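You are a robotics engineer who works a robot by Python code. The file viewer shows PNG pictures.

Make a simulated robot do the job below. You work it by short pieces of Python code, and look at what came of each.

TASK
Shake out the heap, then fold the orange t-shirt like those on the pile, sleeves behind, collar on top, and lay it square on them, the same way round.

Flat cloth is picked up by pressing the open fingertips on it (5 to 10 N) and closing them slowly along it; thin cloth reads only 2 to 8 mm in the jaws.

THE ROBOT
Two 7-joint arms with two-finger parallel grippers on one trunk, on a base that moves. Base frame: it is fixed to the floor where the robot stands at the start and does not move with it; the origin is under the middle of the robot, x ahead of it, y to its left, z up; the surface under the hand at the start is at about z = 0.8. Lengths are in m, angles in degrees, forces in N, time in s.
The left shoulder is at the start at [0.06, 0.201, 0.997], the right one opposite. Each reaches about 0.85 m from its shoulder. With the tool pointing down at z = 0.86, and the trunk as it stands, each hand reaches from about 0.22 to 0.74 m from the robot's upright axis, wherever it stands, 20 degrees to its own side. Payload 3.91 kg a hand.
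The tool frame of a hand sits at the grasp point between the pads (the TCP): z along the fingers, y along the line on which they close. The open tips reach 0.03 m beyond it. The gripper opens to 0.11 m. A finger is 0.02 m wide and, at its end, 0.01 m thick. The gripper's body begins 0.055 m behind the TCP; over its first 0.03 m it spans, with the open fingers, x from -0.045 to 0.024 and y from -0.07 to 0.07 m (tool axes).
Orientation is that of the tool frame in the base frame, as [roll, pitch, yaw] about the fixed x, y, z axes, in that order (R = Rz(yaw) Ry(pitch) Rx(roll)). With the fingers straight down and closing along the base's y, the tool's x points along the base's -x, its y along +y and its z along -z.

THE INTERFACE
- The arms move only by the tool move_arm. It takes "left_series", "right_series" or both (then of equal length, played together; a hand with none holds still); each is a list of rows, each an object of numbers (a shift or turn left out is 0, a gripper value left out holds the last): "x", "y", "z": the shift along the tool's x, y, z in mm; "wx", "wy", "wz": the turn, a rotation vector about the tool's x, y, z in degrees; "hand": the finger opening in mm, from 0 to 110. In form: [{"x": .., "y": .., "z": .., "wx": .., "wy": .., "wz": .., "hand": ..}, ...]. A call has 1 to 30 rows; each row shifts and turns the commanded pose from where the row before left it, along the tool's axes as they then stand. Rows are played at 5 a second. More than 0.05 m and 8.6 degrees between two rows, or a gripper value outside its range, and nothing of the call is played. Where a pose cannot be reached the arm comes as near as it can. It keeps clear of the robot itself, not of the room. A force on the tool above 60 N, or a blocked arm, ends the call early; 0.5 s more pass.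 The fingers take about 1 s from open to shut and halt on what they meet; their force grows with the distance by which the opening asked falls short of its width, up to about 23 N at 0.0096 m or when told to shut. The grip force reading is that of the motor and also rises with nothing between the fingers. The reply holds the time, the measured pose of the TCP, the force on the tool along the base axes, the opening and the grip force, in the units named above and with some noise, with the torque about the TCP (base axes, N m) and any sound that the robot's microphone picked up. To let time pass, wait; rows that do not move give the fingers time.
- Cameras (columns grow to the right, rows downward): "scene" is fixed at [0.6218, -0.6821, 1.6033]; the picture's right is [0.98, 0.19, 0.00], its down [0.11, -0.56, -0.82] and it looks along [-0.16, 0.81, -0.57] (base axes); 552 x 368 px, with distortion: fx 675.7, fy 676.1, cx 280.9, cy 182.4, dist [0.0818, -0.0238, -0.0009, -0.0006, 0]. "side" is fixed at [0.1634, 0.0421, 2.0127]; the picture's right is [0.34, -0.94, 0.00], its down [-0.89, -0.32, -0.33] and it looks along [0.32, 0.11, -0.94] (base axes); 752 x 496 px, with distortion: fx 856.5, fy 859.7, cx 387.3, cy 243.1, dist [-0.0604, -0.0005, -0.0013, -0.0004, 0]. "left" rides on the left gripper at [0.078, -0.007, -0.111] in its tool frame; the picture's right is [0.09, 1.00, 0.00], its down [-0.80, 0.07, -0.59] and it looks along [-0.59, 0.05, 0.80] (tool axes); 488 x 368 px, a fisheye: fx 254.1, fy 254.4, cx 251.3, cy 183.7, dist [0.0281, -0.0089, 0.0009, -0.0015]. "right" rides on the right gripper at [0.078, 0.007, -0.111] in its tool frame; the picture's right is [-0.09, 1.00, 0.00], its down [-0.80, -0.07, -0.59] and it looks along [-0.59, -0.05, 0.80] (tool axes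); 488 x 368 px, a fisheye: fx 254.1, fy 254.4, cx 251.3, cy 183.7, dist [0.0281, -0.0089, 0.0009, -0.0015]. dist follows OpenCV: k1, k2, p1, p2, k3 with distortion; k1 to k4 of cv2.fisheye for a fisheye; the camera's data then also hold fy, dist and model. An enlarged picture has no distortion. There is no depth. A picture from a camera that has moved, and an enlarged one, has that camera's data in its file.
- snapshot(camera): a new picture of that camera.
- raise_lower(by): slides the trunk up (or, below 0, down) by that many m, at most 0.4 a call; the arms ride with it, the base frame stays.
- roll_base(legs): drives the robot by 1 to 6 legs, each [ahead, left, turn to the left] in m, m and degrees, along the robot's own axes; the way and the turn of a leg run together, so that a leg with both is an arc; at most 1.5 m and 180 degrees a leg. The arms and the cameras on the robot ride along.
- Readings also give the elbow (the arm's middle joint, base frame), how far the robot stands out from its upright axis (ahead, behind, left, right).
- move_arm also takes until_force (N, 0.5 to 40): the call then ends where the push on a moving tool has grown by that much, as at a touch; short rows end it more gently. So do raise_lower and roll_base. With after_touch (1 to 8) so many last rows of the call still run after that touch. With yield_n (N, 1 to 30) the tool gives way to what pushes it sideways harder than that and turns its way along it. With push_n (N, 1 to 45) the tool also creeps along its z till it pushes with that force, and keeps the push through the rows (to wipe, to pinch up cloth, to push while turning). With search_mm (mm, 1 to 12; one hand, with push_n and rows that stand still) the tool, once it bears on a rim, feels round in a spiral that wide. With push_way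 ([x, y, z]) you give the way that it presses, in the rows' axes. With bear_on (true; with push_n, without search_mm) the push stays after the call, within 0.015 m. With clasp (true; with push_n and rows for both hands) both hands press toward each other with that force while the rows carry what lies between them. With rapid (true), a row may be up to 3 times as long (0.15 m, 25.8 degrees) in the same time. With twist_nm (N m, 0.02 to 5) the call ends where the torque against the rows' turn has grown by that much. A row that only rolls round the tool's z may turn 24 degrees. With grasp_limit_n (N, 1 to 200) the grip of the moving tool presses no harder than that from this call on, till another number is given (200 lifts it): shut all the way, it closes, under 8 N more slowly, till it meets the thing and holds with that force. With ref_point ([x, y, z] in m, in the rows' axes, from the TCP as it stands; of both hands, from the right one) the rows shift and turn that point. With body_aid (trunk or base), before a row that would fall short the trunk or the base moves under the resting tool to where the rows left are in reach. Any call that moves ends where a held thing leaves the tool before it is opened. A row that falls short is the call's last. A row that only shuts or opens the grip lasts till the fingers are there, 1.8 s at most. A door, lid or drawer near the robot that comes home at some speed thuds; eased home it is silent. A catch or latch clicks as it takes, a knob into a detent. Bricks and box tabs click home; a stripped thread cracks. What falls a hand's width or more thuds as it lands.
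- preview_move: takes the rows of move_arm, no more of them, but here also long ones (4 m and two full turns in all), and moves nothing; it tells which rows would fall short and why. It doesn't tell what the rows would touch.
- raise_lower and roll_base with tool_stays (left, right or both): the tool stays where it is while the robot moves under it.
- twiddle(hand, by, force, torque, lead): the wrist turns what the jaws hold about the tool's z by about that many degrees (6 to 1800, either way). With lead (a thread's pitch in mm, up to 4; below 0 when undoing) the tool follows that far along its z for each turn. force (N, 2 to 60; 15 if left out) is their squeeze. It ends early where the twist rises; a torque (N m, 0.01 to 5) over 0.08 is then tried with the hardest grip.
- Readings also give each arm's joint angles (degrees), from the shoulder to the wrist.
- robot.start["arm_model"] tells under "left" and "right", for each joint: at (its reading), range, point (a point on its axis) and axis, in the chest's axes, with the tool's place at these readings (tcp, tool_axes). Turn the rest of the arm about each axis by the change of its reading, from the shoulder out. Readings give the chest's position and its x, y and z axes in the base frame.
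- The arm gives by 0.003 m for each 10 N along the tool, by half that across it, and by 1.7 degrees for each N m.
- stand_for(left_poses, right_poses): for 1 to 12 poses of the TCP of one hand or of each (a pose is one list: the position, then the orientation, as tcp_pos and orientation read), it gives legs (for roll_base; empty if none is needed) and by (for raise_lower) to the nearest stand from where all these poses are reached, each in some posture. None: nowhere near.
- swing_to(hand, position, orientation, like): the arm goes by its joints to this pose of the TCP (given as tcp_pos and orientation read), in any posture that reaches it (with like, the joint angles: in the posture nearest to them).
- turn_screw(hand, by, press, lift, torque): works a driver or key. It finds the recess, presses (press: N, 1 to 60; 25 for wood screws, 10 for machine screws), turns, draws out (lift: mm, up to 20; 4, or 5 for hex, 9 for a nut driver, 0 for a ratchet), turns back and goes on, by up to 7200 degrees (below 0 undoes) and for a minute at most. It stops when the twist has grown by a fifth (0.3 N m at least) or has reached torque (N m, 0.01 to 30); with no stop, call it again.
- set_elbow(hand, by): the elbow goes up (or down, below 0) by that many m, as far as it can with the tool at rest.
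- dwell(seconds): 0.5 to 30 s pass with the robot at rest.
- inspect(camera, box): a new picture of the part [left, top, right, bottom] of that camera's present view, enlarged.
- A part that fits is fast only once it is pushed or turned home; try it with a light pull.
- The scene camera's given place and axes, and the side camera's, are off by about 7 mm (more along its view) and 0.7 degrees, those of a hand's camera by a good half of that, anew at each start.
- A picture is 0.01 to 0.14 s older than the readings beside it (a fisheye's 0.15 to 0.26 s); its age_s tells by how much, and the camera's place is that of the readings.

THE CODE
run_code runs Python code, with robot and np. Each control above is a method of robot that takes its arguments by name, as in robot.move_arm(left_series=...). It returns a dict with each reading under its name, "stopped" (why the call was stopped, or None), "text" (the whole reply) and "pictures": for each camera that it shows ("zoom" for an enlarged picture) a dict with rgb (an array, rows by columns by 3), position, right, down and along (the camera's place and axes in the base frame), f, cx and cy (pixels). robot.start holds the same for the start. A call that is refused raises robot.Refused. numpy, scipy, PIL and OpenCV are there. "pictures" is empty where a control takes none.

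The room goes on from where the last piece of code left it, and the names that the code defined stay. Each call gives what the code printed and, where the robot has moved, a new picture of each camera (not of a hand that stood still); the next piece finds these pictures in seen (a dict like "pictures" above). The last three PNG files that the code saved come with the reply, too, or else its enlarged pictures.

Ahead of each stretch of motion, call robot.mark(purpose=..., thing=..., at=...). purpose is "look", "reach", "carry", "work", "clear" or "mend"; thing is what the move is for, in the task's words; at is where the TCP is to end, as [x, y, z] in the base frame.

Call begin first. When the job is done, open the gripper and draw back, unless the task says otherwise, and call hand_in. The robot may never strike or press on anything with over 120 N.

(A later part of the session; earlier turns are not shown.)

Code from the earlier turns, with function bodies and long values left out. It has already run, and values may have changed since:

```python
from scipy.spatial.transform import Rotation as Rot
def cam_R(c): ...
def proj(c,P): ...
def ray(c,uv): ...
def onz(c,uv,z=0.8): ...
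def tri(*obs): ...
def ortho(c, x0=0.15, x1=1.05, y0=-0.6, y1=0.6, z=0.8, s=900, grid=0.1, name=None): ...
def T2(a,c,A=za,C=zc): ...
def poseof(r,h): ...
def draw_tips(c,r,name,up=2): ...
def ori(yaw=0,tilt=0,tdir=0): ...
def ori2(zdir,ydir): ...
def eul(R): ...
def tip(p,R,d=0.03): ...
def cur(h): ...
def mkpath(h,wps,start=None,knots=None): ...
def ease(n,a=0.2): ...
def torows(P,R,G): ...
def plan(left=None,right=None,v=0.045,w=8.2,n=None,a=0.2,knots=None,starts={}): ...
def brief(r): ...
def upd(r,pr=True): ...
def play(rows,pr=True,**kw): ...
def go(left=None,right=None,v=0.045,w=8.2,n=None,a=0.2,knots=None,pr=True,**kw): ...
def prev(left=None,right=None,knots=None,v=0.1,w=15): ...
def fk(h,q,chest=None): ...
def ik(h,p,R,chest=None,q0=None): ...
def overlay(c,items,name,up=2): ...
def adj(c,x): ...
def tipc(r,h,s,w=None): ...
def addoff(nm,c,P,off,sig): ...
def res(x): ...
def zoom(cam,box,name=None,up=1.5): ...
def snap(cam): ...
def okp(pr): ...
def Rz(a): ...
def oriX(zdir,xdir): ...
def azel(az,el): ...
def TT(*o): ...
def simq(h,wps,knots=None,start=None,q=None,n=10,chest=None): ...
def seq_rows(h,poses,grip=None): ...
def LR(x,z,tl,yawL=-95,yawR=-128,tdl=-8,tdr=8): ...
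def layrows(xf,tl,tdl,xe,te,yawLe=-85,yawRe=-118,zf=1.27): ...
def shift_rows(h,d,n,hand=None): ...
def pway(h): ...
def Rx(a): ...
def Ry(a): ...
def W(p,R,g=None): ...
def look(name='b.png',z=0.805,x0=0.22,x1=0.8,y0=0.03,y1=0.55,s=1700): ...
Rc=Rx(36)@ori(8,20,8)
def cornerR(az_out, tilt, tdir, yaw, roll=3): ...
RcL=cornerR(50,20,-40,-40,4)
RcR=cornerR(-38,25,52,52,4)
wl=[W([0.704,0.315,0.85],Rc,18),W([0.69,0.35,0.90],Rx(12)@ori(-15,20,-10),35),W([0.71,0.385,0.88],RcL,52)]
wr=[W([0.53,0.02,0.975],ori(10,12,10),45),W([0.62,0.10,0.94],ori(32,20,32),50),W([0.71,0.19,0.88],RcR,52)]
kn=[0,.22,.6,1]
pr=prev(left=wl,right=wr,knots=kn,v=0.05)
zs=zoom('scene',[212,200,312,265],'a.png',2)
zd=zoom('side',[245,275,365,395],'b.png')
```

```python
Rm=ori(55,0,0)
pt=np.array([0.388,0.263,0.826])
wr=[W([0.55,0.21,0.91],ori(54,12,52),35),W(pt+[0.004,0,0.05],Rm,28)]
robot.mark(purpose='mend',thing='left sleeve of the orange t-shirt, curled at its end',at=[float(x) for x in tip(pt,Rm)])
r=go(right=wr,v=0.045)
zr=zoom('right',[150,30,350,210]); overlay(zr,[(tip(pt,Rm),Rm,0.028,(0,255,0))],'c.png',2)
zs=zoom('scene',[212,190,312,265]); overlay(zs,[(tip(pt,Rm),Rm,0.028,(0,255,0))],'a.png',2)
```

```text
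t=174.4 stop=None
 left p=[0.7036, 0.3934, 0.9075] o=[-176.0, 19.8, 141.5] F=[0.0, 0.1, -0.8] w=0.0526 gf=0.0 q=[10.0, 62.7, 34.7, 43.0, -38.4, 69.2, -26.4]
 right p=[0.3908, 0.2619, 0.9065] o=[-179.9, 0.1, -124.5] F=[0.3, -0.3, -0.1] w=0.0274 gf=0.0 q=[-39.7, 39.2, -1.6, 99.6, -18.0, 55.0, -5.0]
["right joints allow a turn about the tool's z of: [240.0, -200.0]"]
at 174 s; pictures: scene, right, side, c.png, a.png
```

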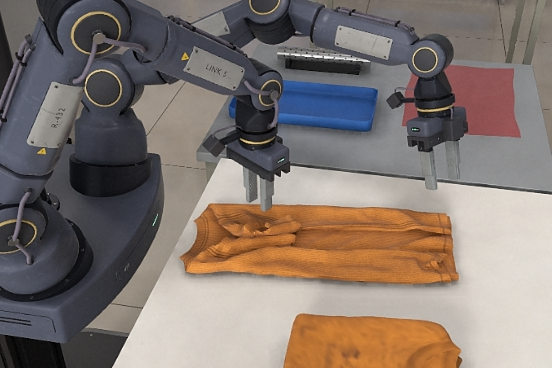

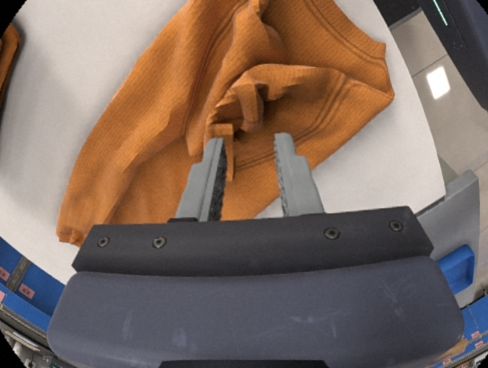

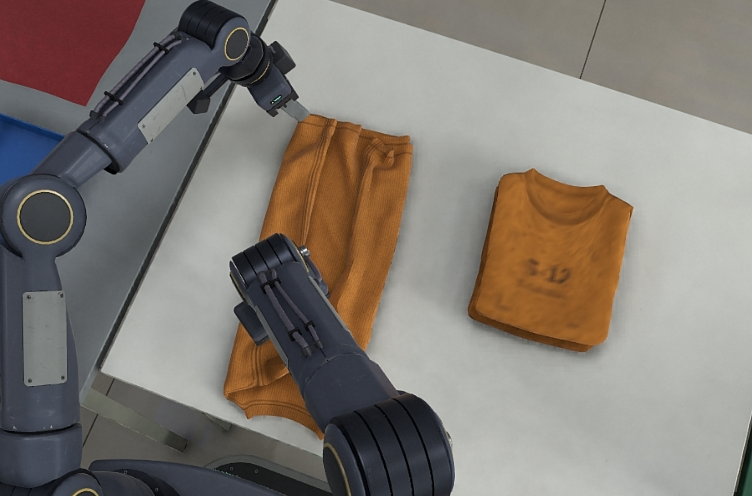

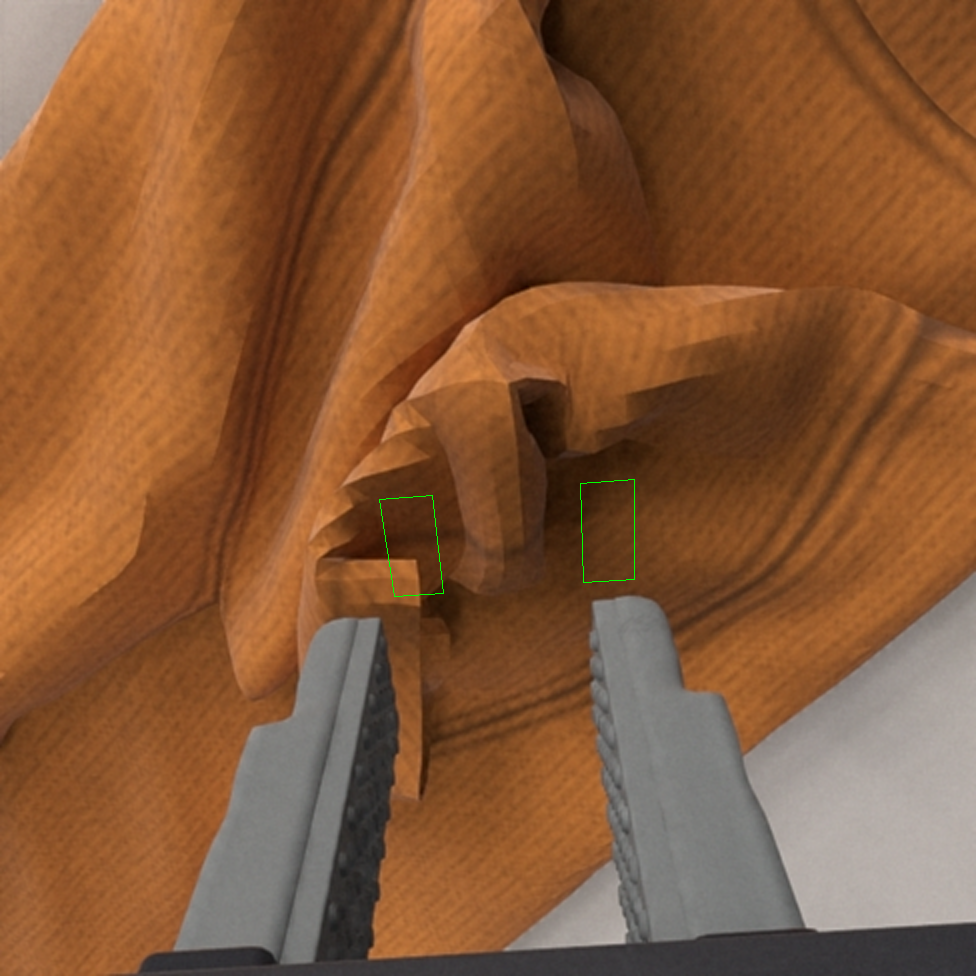

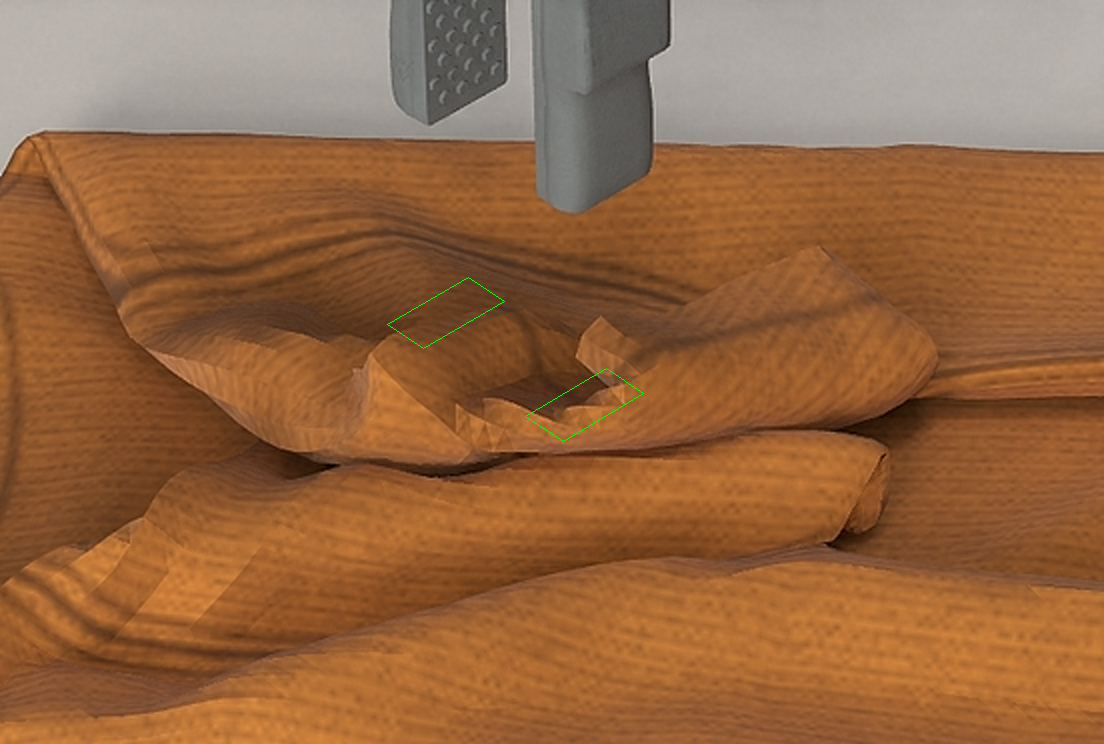

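```python
pt=np.array([0.386,0.261,0.8255])
rows=plan(right=[W(pt,Rm,26)],v=0.018); rows['right_series']+=[dict(hand=0)]
r=play(rows)
if r['right_grip_width']>0.0015:
    wr=[W([0.392,0.252,0.852],ori(45),0),W([0.405,0.222,0.856],ori(10),0),W([0.410,0.203,0.838],ori(-22),0)]
    robot.mark(purpose='mend',thing='left sleeve of the orange t-shirt: lay it flat',at=[float(x) for x in wr[-1][0]])
    r=go(right=wr,v=0.02,w=7.5)
zr=zoom('right',[130,20,400,215],'c.png',2); zs=zoom('scene',[175,180,325,285],'a.png',2); look('b.png')
```

```text
t=176.1 stop=None
 left p=[0.7036, 0.3935, 0.9076] o=[-176.0, 19.8, 141.5] F=[0.0, 0.2, -1.0] w=0.0526 gf=0.1 q=[10.1, 62.7, 34.7, 43.0, -38.4, 69.2, -26.4]
 right p=[0.3865, 0.2606, 0.8561] o=[179.9, -0.2, -125.0] F=[0.4, -0.3, 0.0] w=0.0025 gf=22.7 q=[-39.0, 44.3, -2.8, 102.8, -19.4, 46.9, -3.1]
["right joints allow a turn about the tool's z of: [240.0, -200.0]"]
t=179.3 stop=None
 left p=[0.7036, 0.3934, 0.9076] o=[-176.0, 19.8, 141.5] F=[0.0, 0.2, -1.1] w=0.0526 gf=0.1 q=[10.1, 62.7, 34.7, 43.0, -38.4, 69.2, -26.4]
 right p=[0.4098, 0.2032, 0.8677] o=[180.0, 0.0, 157.8] F=[0.5, -0.2, -0.1] w=0.0025 gf=22.9 q=[-46.1, 41.3, -22.6, 104.8, -4.3, 45.7, 52.9]
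["right joints allow a turn about the tool's z of: [170.0, -270.0]"]
at 180 s; pictures: scene, right, side, c.png, a.png, b.png
```

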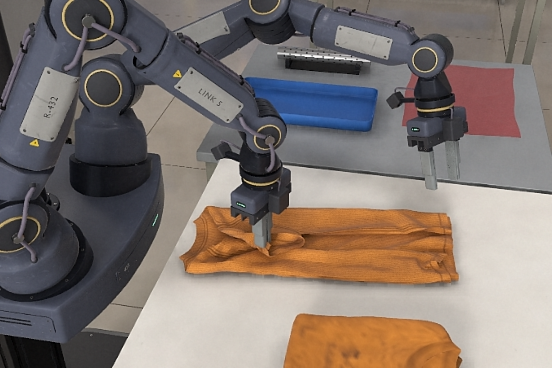

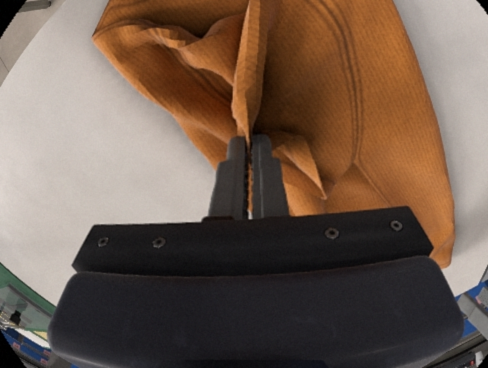

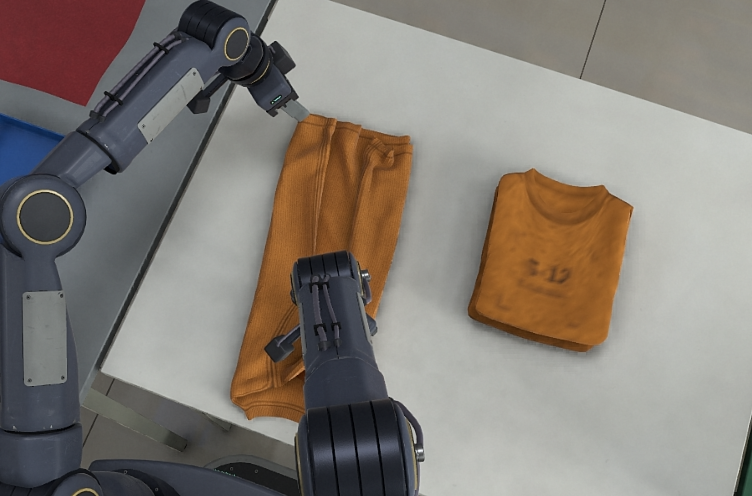

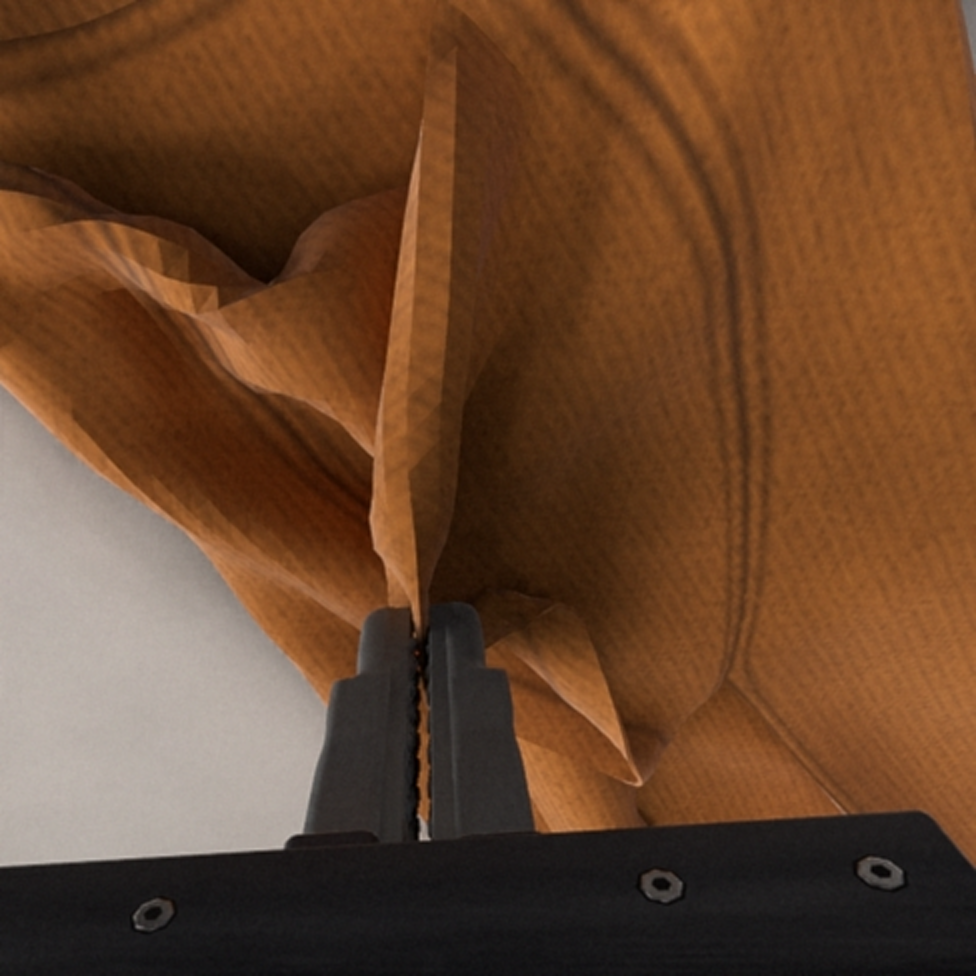

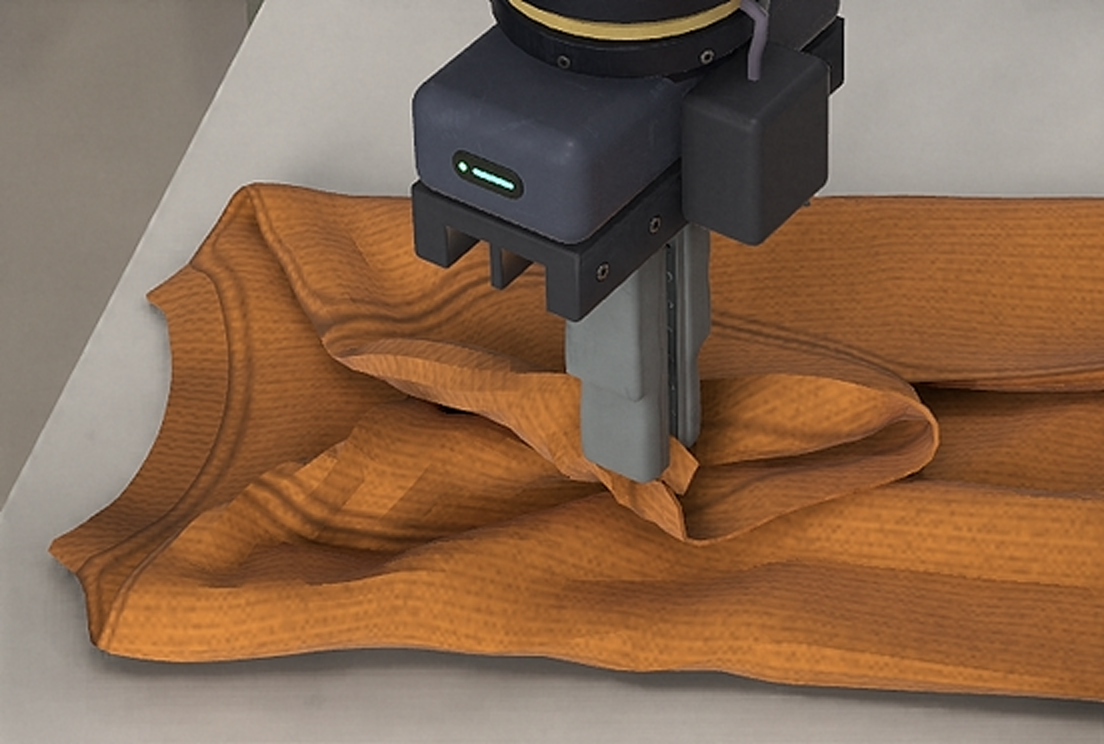

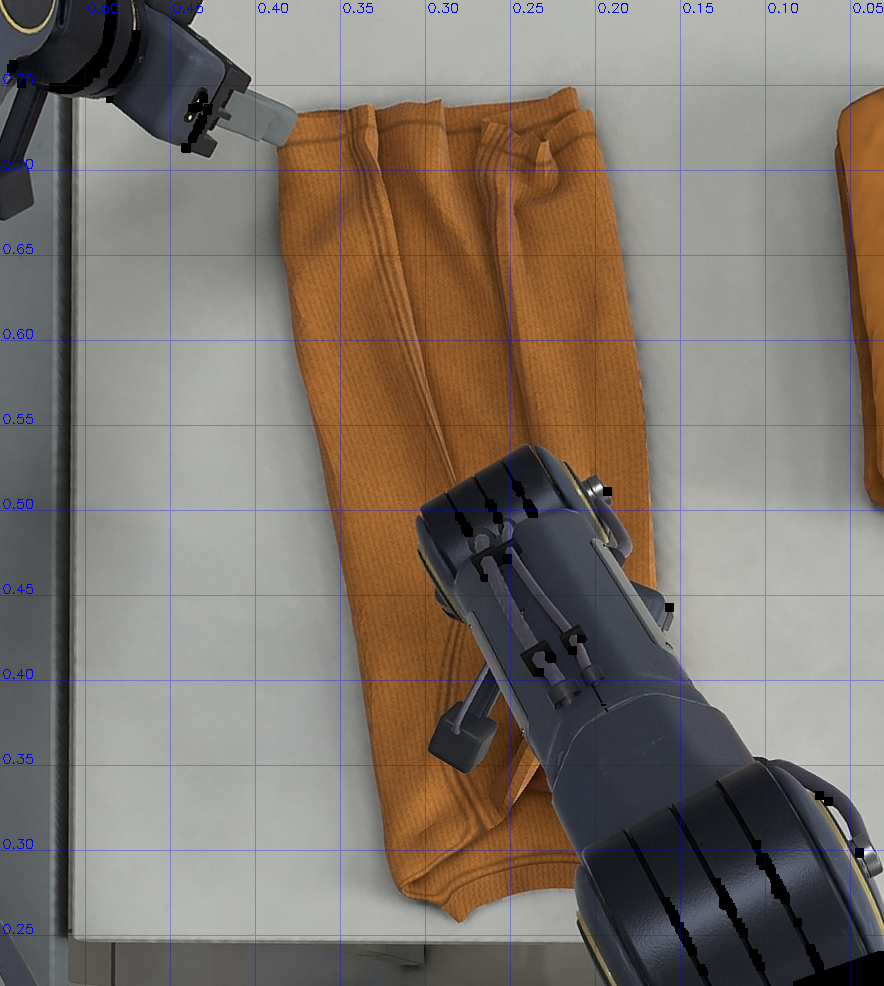

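```python
Rm=ori(-25)
robot.mark(purpose='mend',thing='left sleeve of the orange t-shirt: lay it flat',at=[0.402,0.222,0.84])
r=go(right=[W([0.405,0.221,0.828],Rm,0)],v=0.01,pr=False)
rows=[dict(hand=30)]+shift_rows('right',[0,0,-0.022],6)
for x in rows: x['hand']=30
r=play({'right_series':rows},until_force=3)
p,R=cur('right'); print('tip',p+R[:,2]*0.03)
wr=[W([0.41,0.22,0.87],Rm,30),W([0.55,0.20,0.91],ori(20,14,40),45),W([0.71,0.19,0.88],RcR,52)]
robot.mark(purpose='reach',thing='right hem corner of the side-folded orange t-shirt',at=[float(x) for x in wr[-1][0]])
r=go(right=wr,v=0.04)
zs=zoom('scene',[175,190,325,285],'a.png',2); look('b.png'); zd=zoom('side',[225,275,385,445],'c.png')
```

```text
t=183.4 stop=stopped in row 7 (right hand): the force on the tool changed by as much as was asked; the commanded pose now lies on the row's line, as far along as the tool got
 left p=[0.7036, 0.3935, 0.9075] o=[-176.0, 19.8, 141.5] F=[0.0, 0.1, -1.0] w=0.0526 gf=0.0 q=[10.0, 62.7, 34.7, 43.0, -38.4, 69.2, -26.4]
 right p=[0.4054, 0.2219, 0.8384] o=[-179.9, -0.2, 154.9] F=[0.4, -0.5, 2.2] w=0.0207 gf=0.4 q=[-46.8, 46.3, -22.0, 104.5, -2.3, 41.6, 56.8]
["right joints allow a turn about the tool's z of: [170.0, -270.0]", "stopped in row 7 (right hand): the force on the tool changed by as much as was asked; the commanded pose now lies on the row's line, as far along as the tool got"]
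tip [0.4053 0.2219 0.8084]
t=187.4 stop=None
 left p=[0.7036, 0.3932, 0.9079] o=[-176.0, 19.8, 141.5] F=[0.4, -0.1, -1.2] w=0.0526 gf=0.1 q=[10.1, 62.5, 34.7, 43.3, -38.4, 69.0, -26.3]
 right p=[0.7033, 0.1784, 0.9082] o=[175.4, 25.0, -129.7] F=[0.6, -0.2, -0.2] w=0.0520 gf=0.0 q=[-7.7, 64.5, 6.8, 40.5, -6.5, 62.7, -41.1]
["right joints allow a turn about the tool's z of: [230.0, -140.0]"]
at 187 s; pictures: scene, right, side, a.png, b.png, c.png
```

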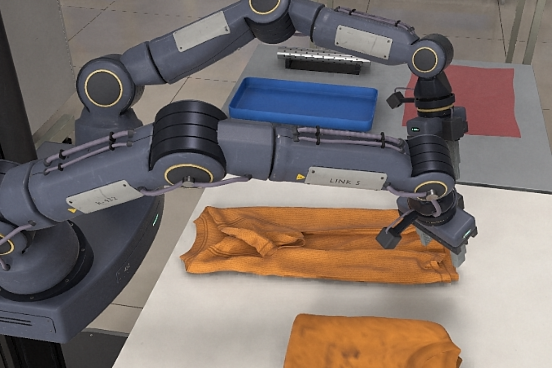

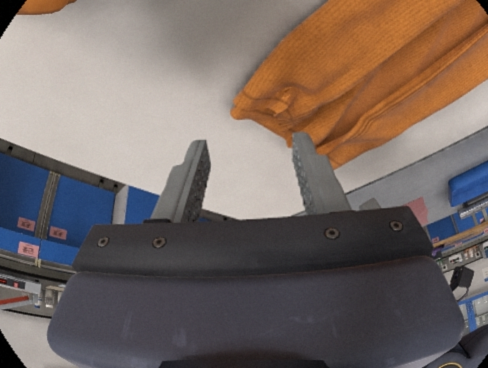

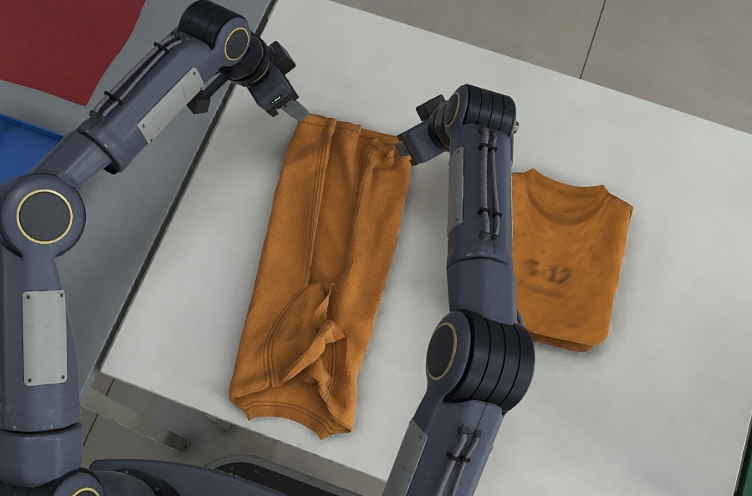

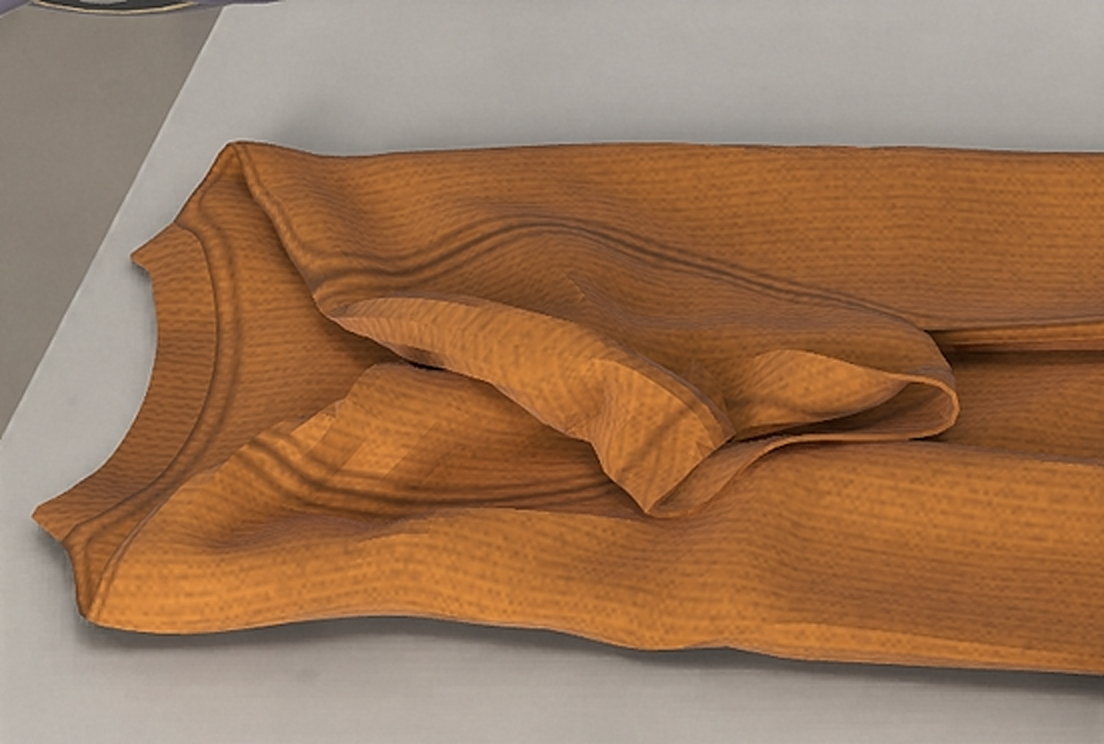

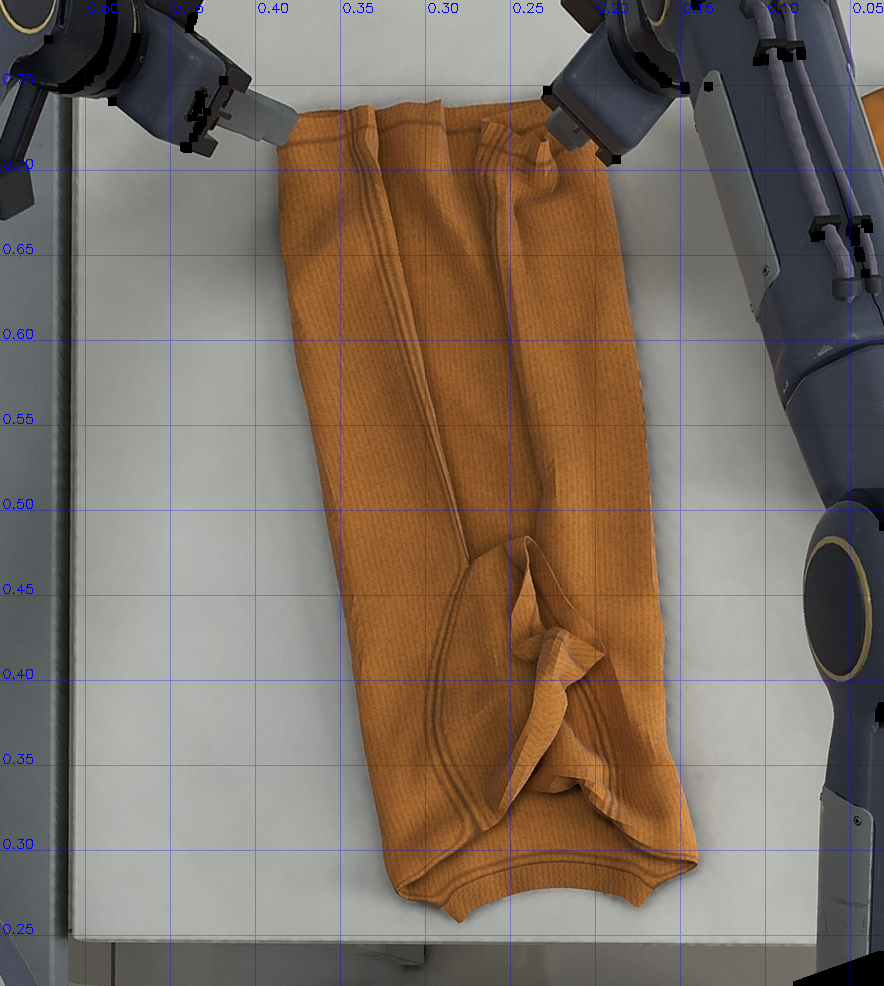

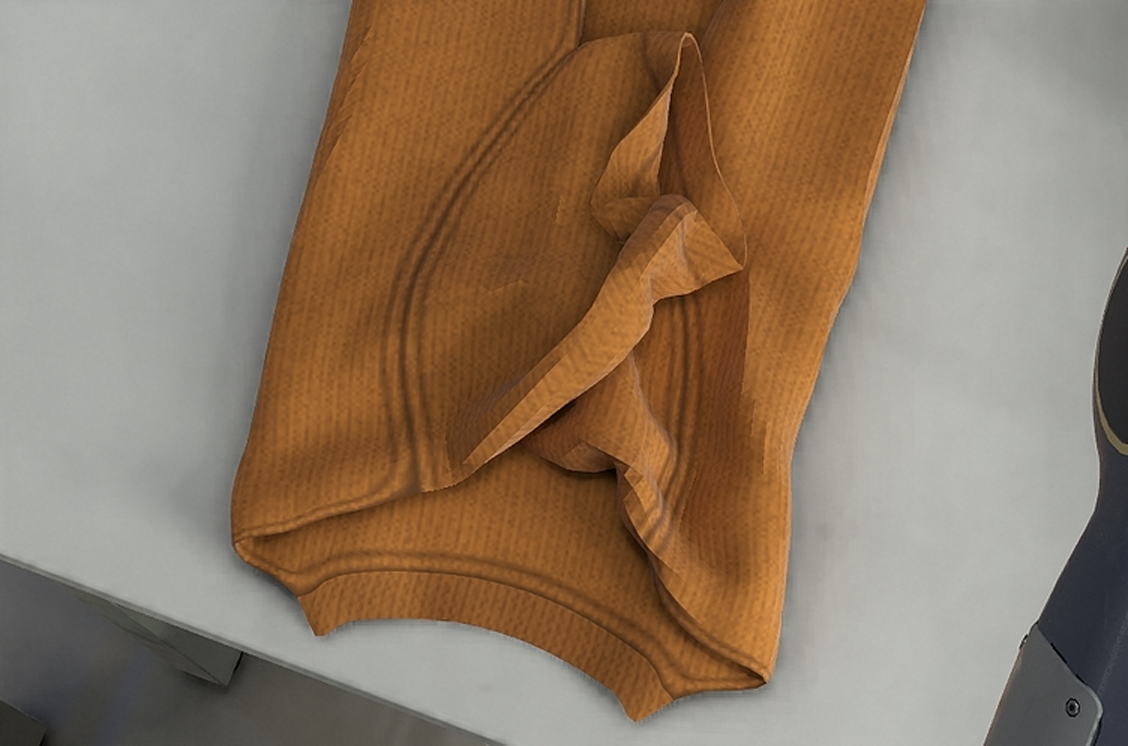

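```python
dL=azel(50,0); dR=azel(-38,0)
cL=np.array([0.732,0.384,0])-0.010*dL; cR=np.array([0.742,0.205,0])-0.010*dR
wl=[W(cL+[0,0,0.812],RcL,46)]; wr=[W(cR+[0,0,0.813],RcR,46)]
pr=prev(left=[W(cL+[0,0,0.803],RcL,46)],right=[W(cR+[0,0,0.803],RcR,46)],v=0.03)
if okp(pr):
    robot.mark(purpose='reach',thing='hem corners of the side-folded orange t-shirt',at=[float(x) for x in wl[0][0]])
    r=go(left=wl,right=wr,v=0.02,pr=False)
    r=play({'left_series':shift_rows('left',[0,0,-0.010],5),'right_series':shift_rows('right',[0,0,-0.010],5)},until_force=3)
    for h in ('left','right'):
        p,R=cur(h); print('tip',p+R[:,2]*0.03,pway(h))
    zl=zoom('left',[150,30,350,210],'a.png',2); zr=zoom('right',[150,30,350,210],'b.png',2)
```

```text
every row is in reach
t=190.5 stop=stopped in row 5 (left hand): the force on the tool changed by as much as was asked; the commanded pose now lies on the row's line, as far along as the tool got
 left p=[0.7193, 0.384, 0.8348] o=[-175.7, 19.7, 141.6] F=[0.0, 0.0, 0.6] w=0.0466 gf=0.1 q=[9.9, 70.9, 32.7, 39.0, -38.8, 64.2, -28.4]
 right p=[0.7289, 0.2005, 0.8339] o=[176.0, 24.9, -129.9] F=[0.2, -0.3, 1.1] w=0.0461 gf=0.3 q=[-7.8, 77.4, 6.3, 28.6, -6.9, 61.3, -42.1]
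["left joints allow a turn about the tool's z of: [150.0, -210.0]", "right joints allow a turn about the tool's z of: [220.0, -130.0]", "stopped in row 5 (left hand): the force on the tool changed by as much as was asked; the commanded pose now lies on the row's line, as far along as the tool got"]
tip [0.7258 0.376  0.8066] [0.33709525842308197, 0.07059026279449601, 0.9388204309383555]
tip [0.7354 0.2115 0.8068] [0.4210358133674911, -0.0632721919676888, 0.9048345006605238]
at 190 s; pictures: scene, right, left, side, a.png, b.png
```

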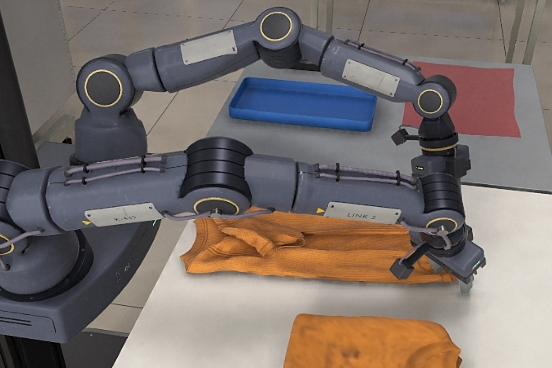

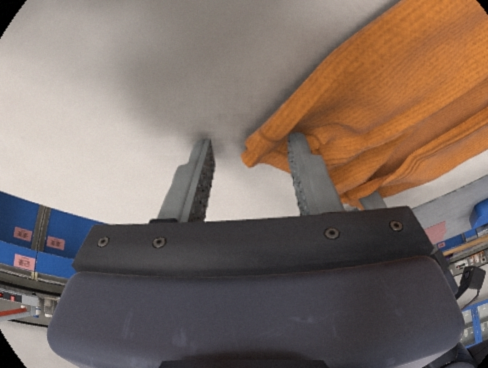

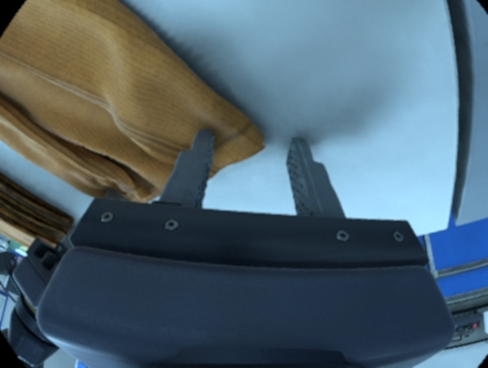

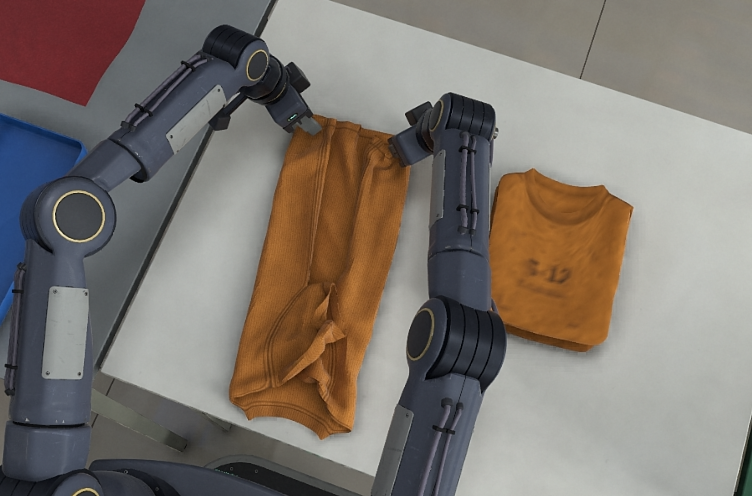

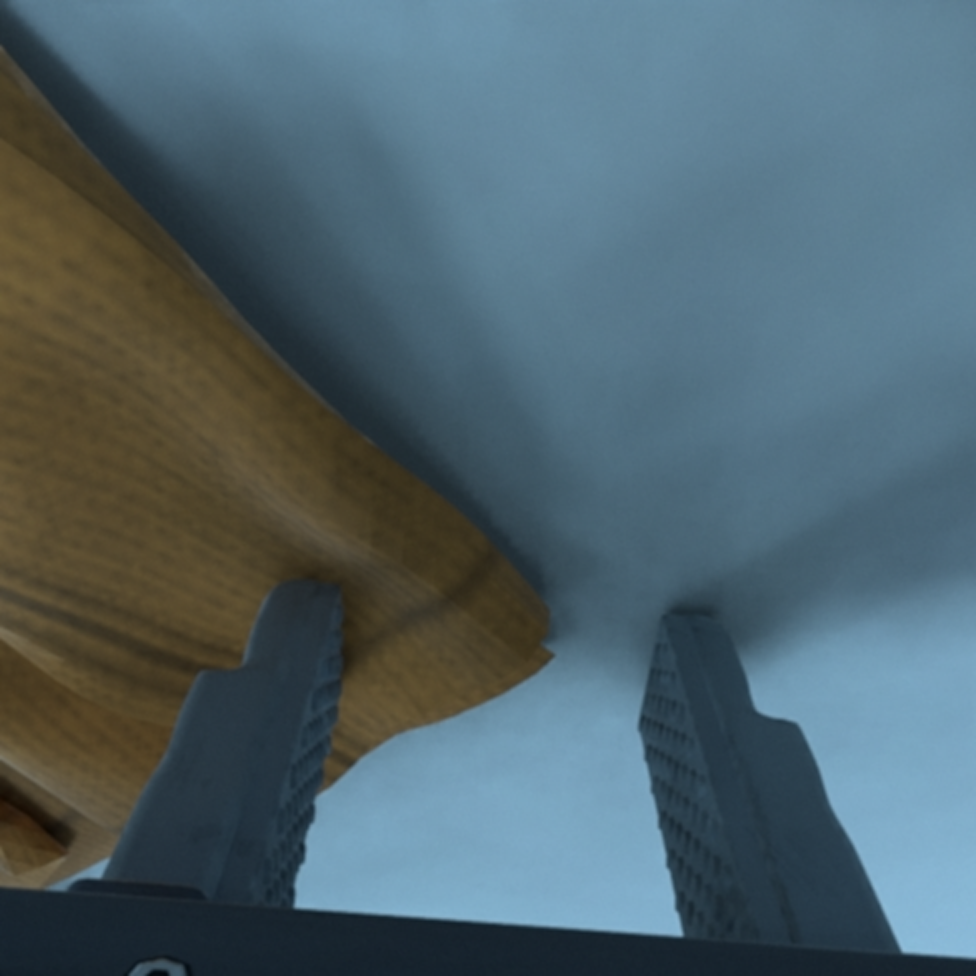

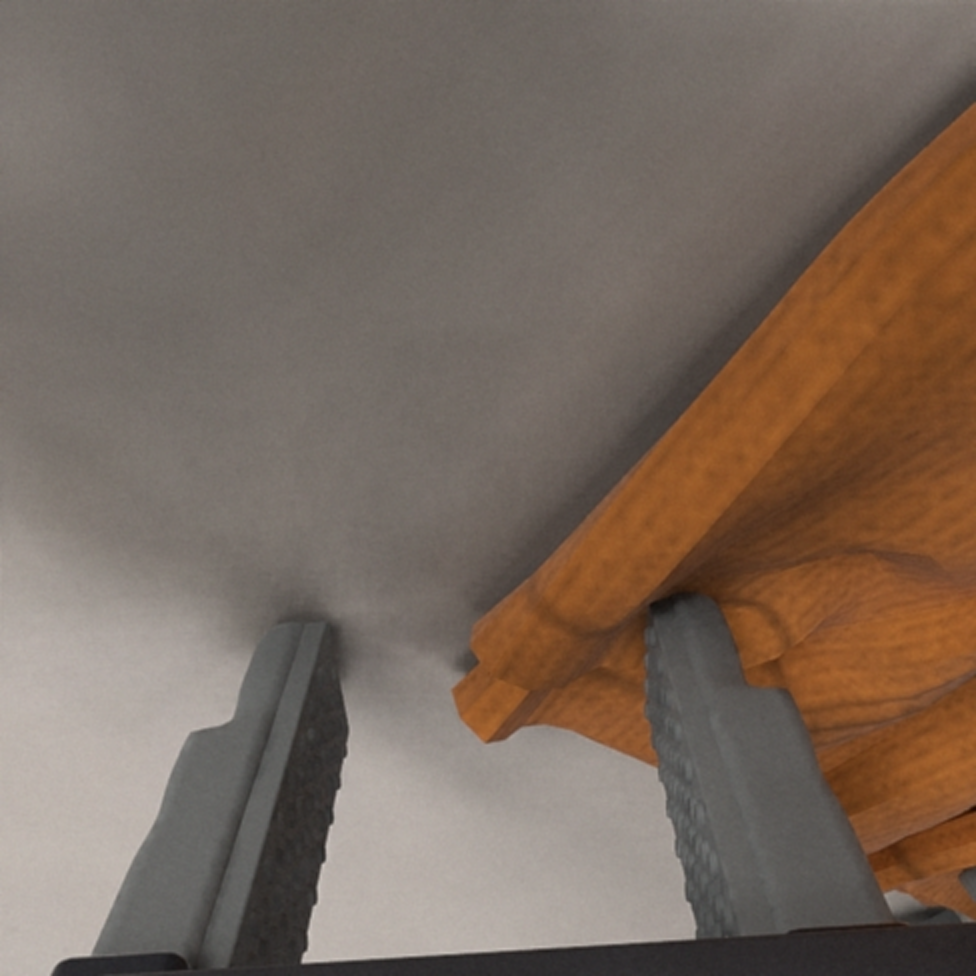

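```python
raw=look('b.png',z=0.805,x0=0.22,x1=0.82,y0=-0.2,y1=0.5,s=1400)
c=zoom('scene',[60,40,460,300],'a.png',2)
```

```text
at 190 s; pictures: b.png, a.png
```

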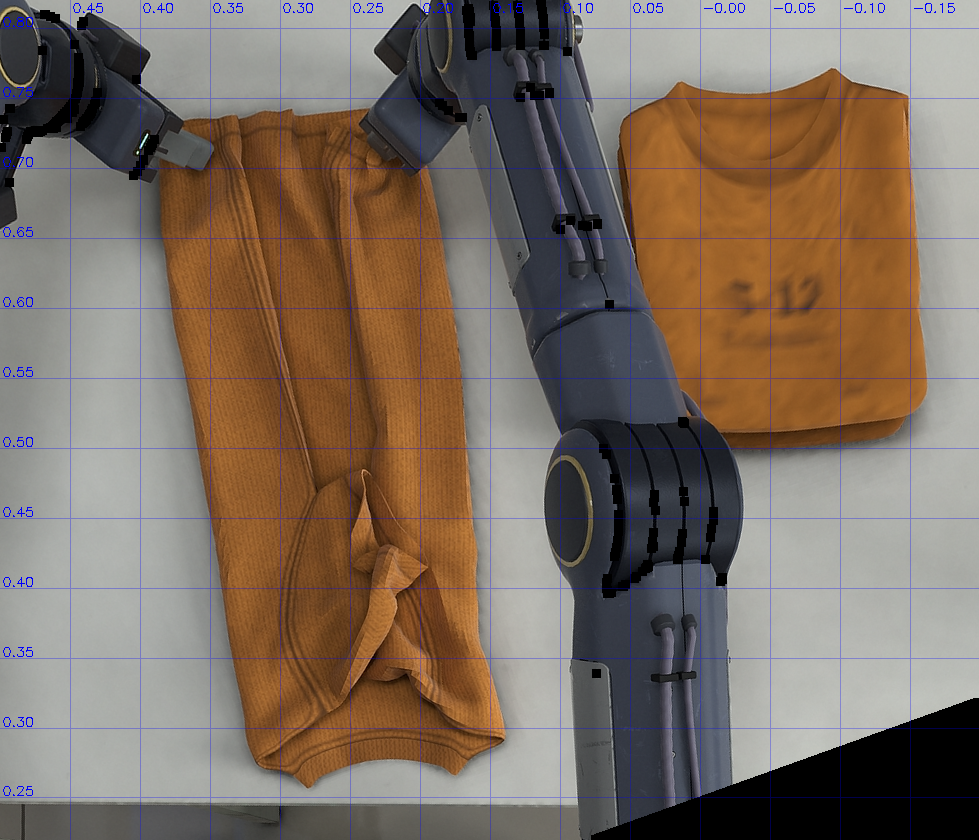

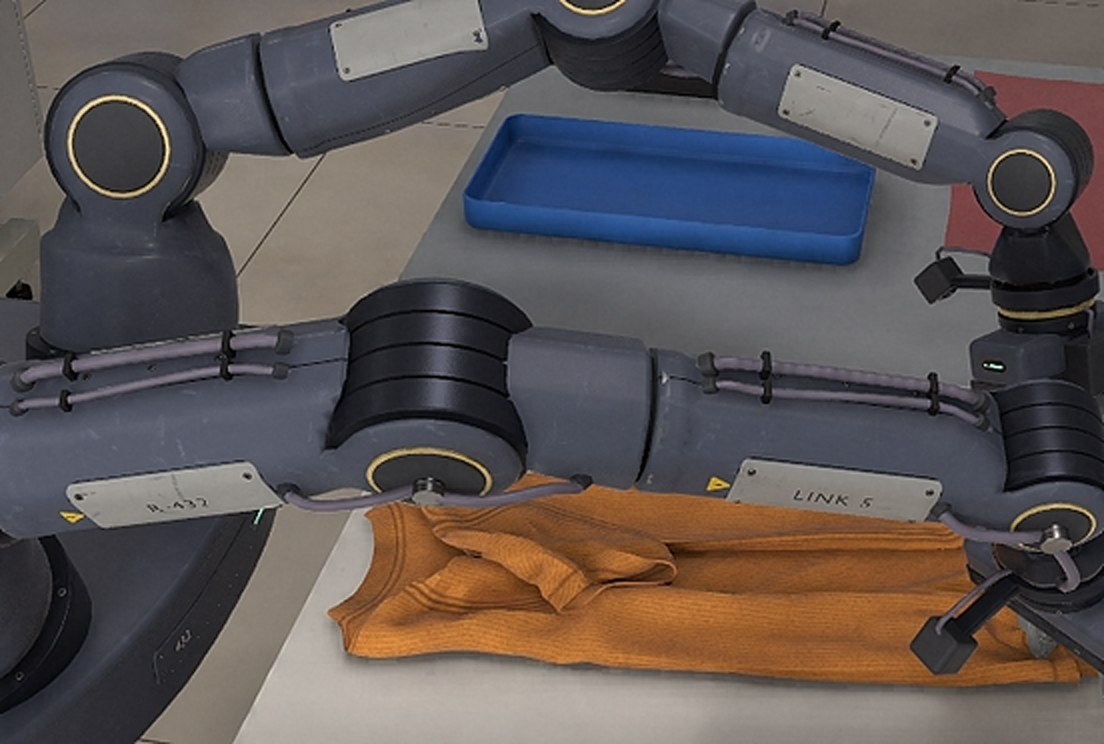

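```python
robot.mark(purpose='reach',thing='hem corners of the orange t-shirt',at=[0.71,0.373,0.835])
L=shift_rows('left',-0.014*dL,8,hand=0)+[dict(hand=0.0)]
Rr=shift_rows('right',-0.014*dR,8,hand=0)+[dict(hand=0.0)]
print(pway('left'),pway('right'))
pw=(np.array(pway('left'))+np.array(pway('right')))/2; pw/=np.linalg.norm(pw)
r=play({'left_series':L,'right_series':Rr},push_n=5,push_way=[float(x) for x in pw])
```

```text
[0.33709525842308197, 0.07059026279449601, 0.9388204309383555] [0.4210358133674911, -0.0632721919676888, 0.9048345006605238]
t=192.5 stop=None
 left p=[0.7106, 0.3743, 0.8355] o=[-175.6, 20.1, 141.6] F=[1.4, 0.6, 4.3] w=0.0040 gf=19.9 q=[10.2, 69.1, 32.4, 43.8, -38.8, 61.6, -26.2]
 right p=[0.7178, 0.2076, 0.8342] o=[176.0, 25.3, -129.9] F=[1.8, -0.3, 4.9] w=0.0032 gf=22.9 q=[-8.2, 74.6, 6.3, 35.2, -6.9, 57.4, -41.1]
["left joints allow a turn about the tool's z of: [150.0, -220.0]", "right joints allow a turn about the tool's z of: [220.0, -140.0]"]
at 193 s; pictures: scene, right, left, side
```

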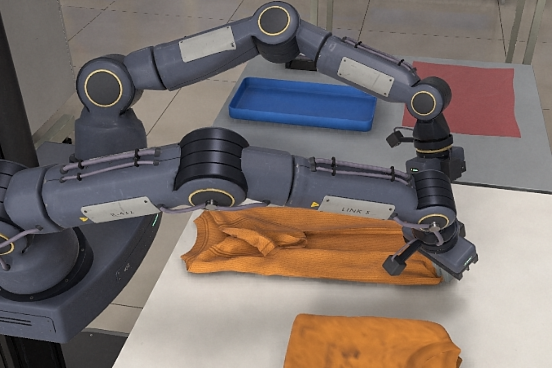

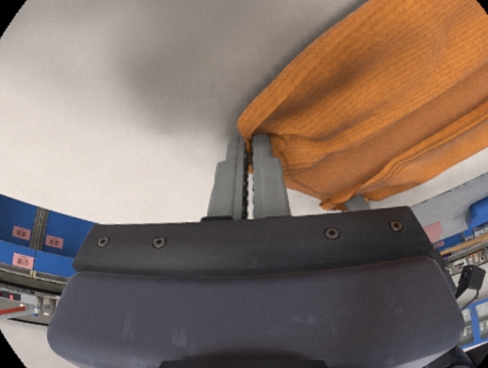

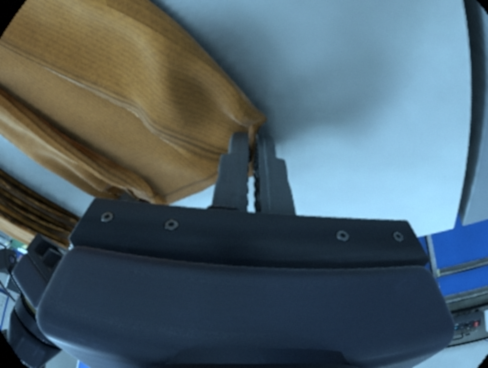

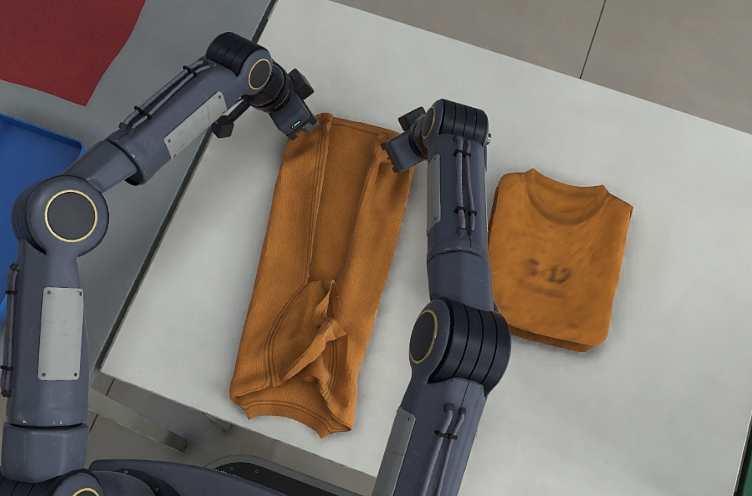

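```python
a=zoom('left',[170,80,340,230],'a.png',1.5)
b=zoom('right',[170,80,340,230],'b.png',1.5)
print([ (cur(h)[0]+cur(h)[1][:,2]*0.03).round(4) for h in ('left','right')])
raw=look('c.png',z=0.805,x0=0.22,x1=0.82,y0=0.05,y1=0.5,s=1600)
```

```text
[array([0.7172, 0.3661, 0.8074]), array([0.7244, 0.2188, 0.8071])]
at 193 s; pictures: a.png, b.png, c.png
```

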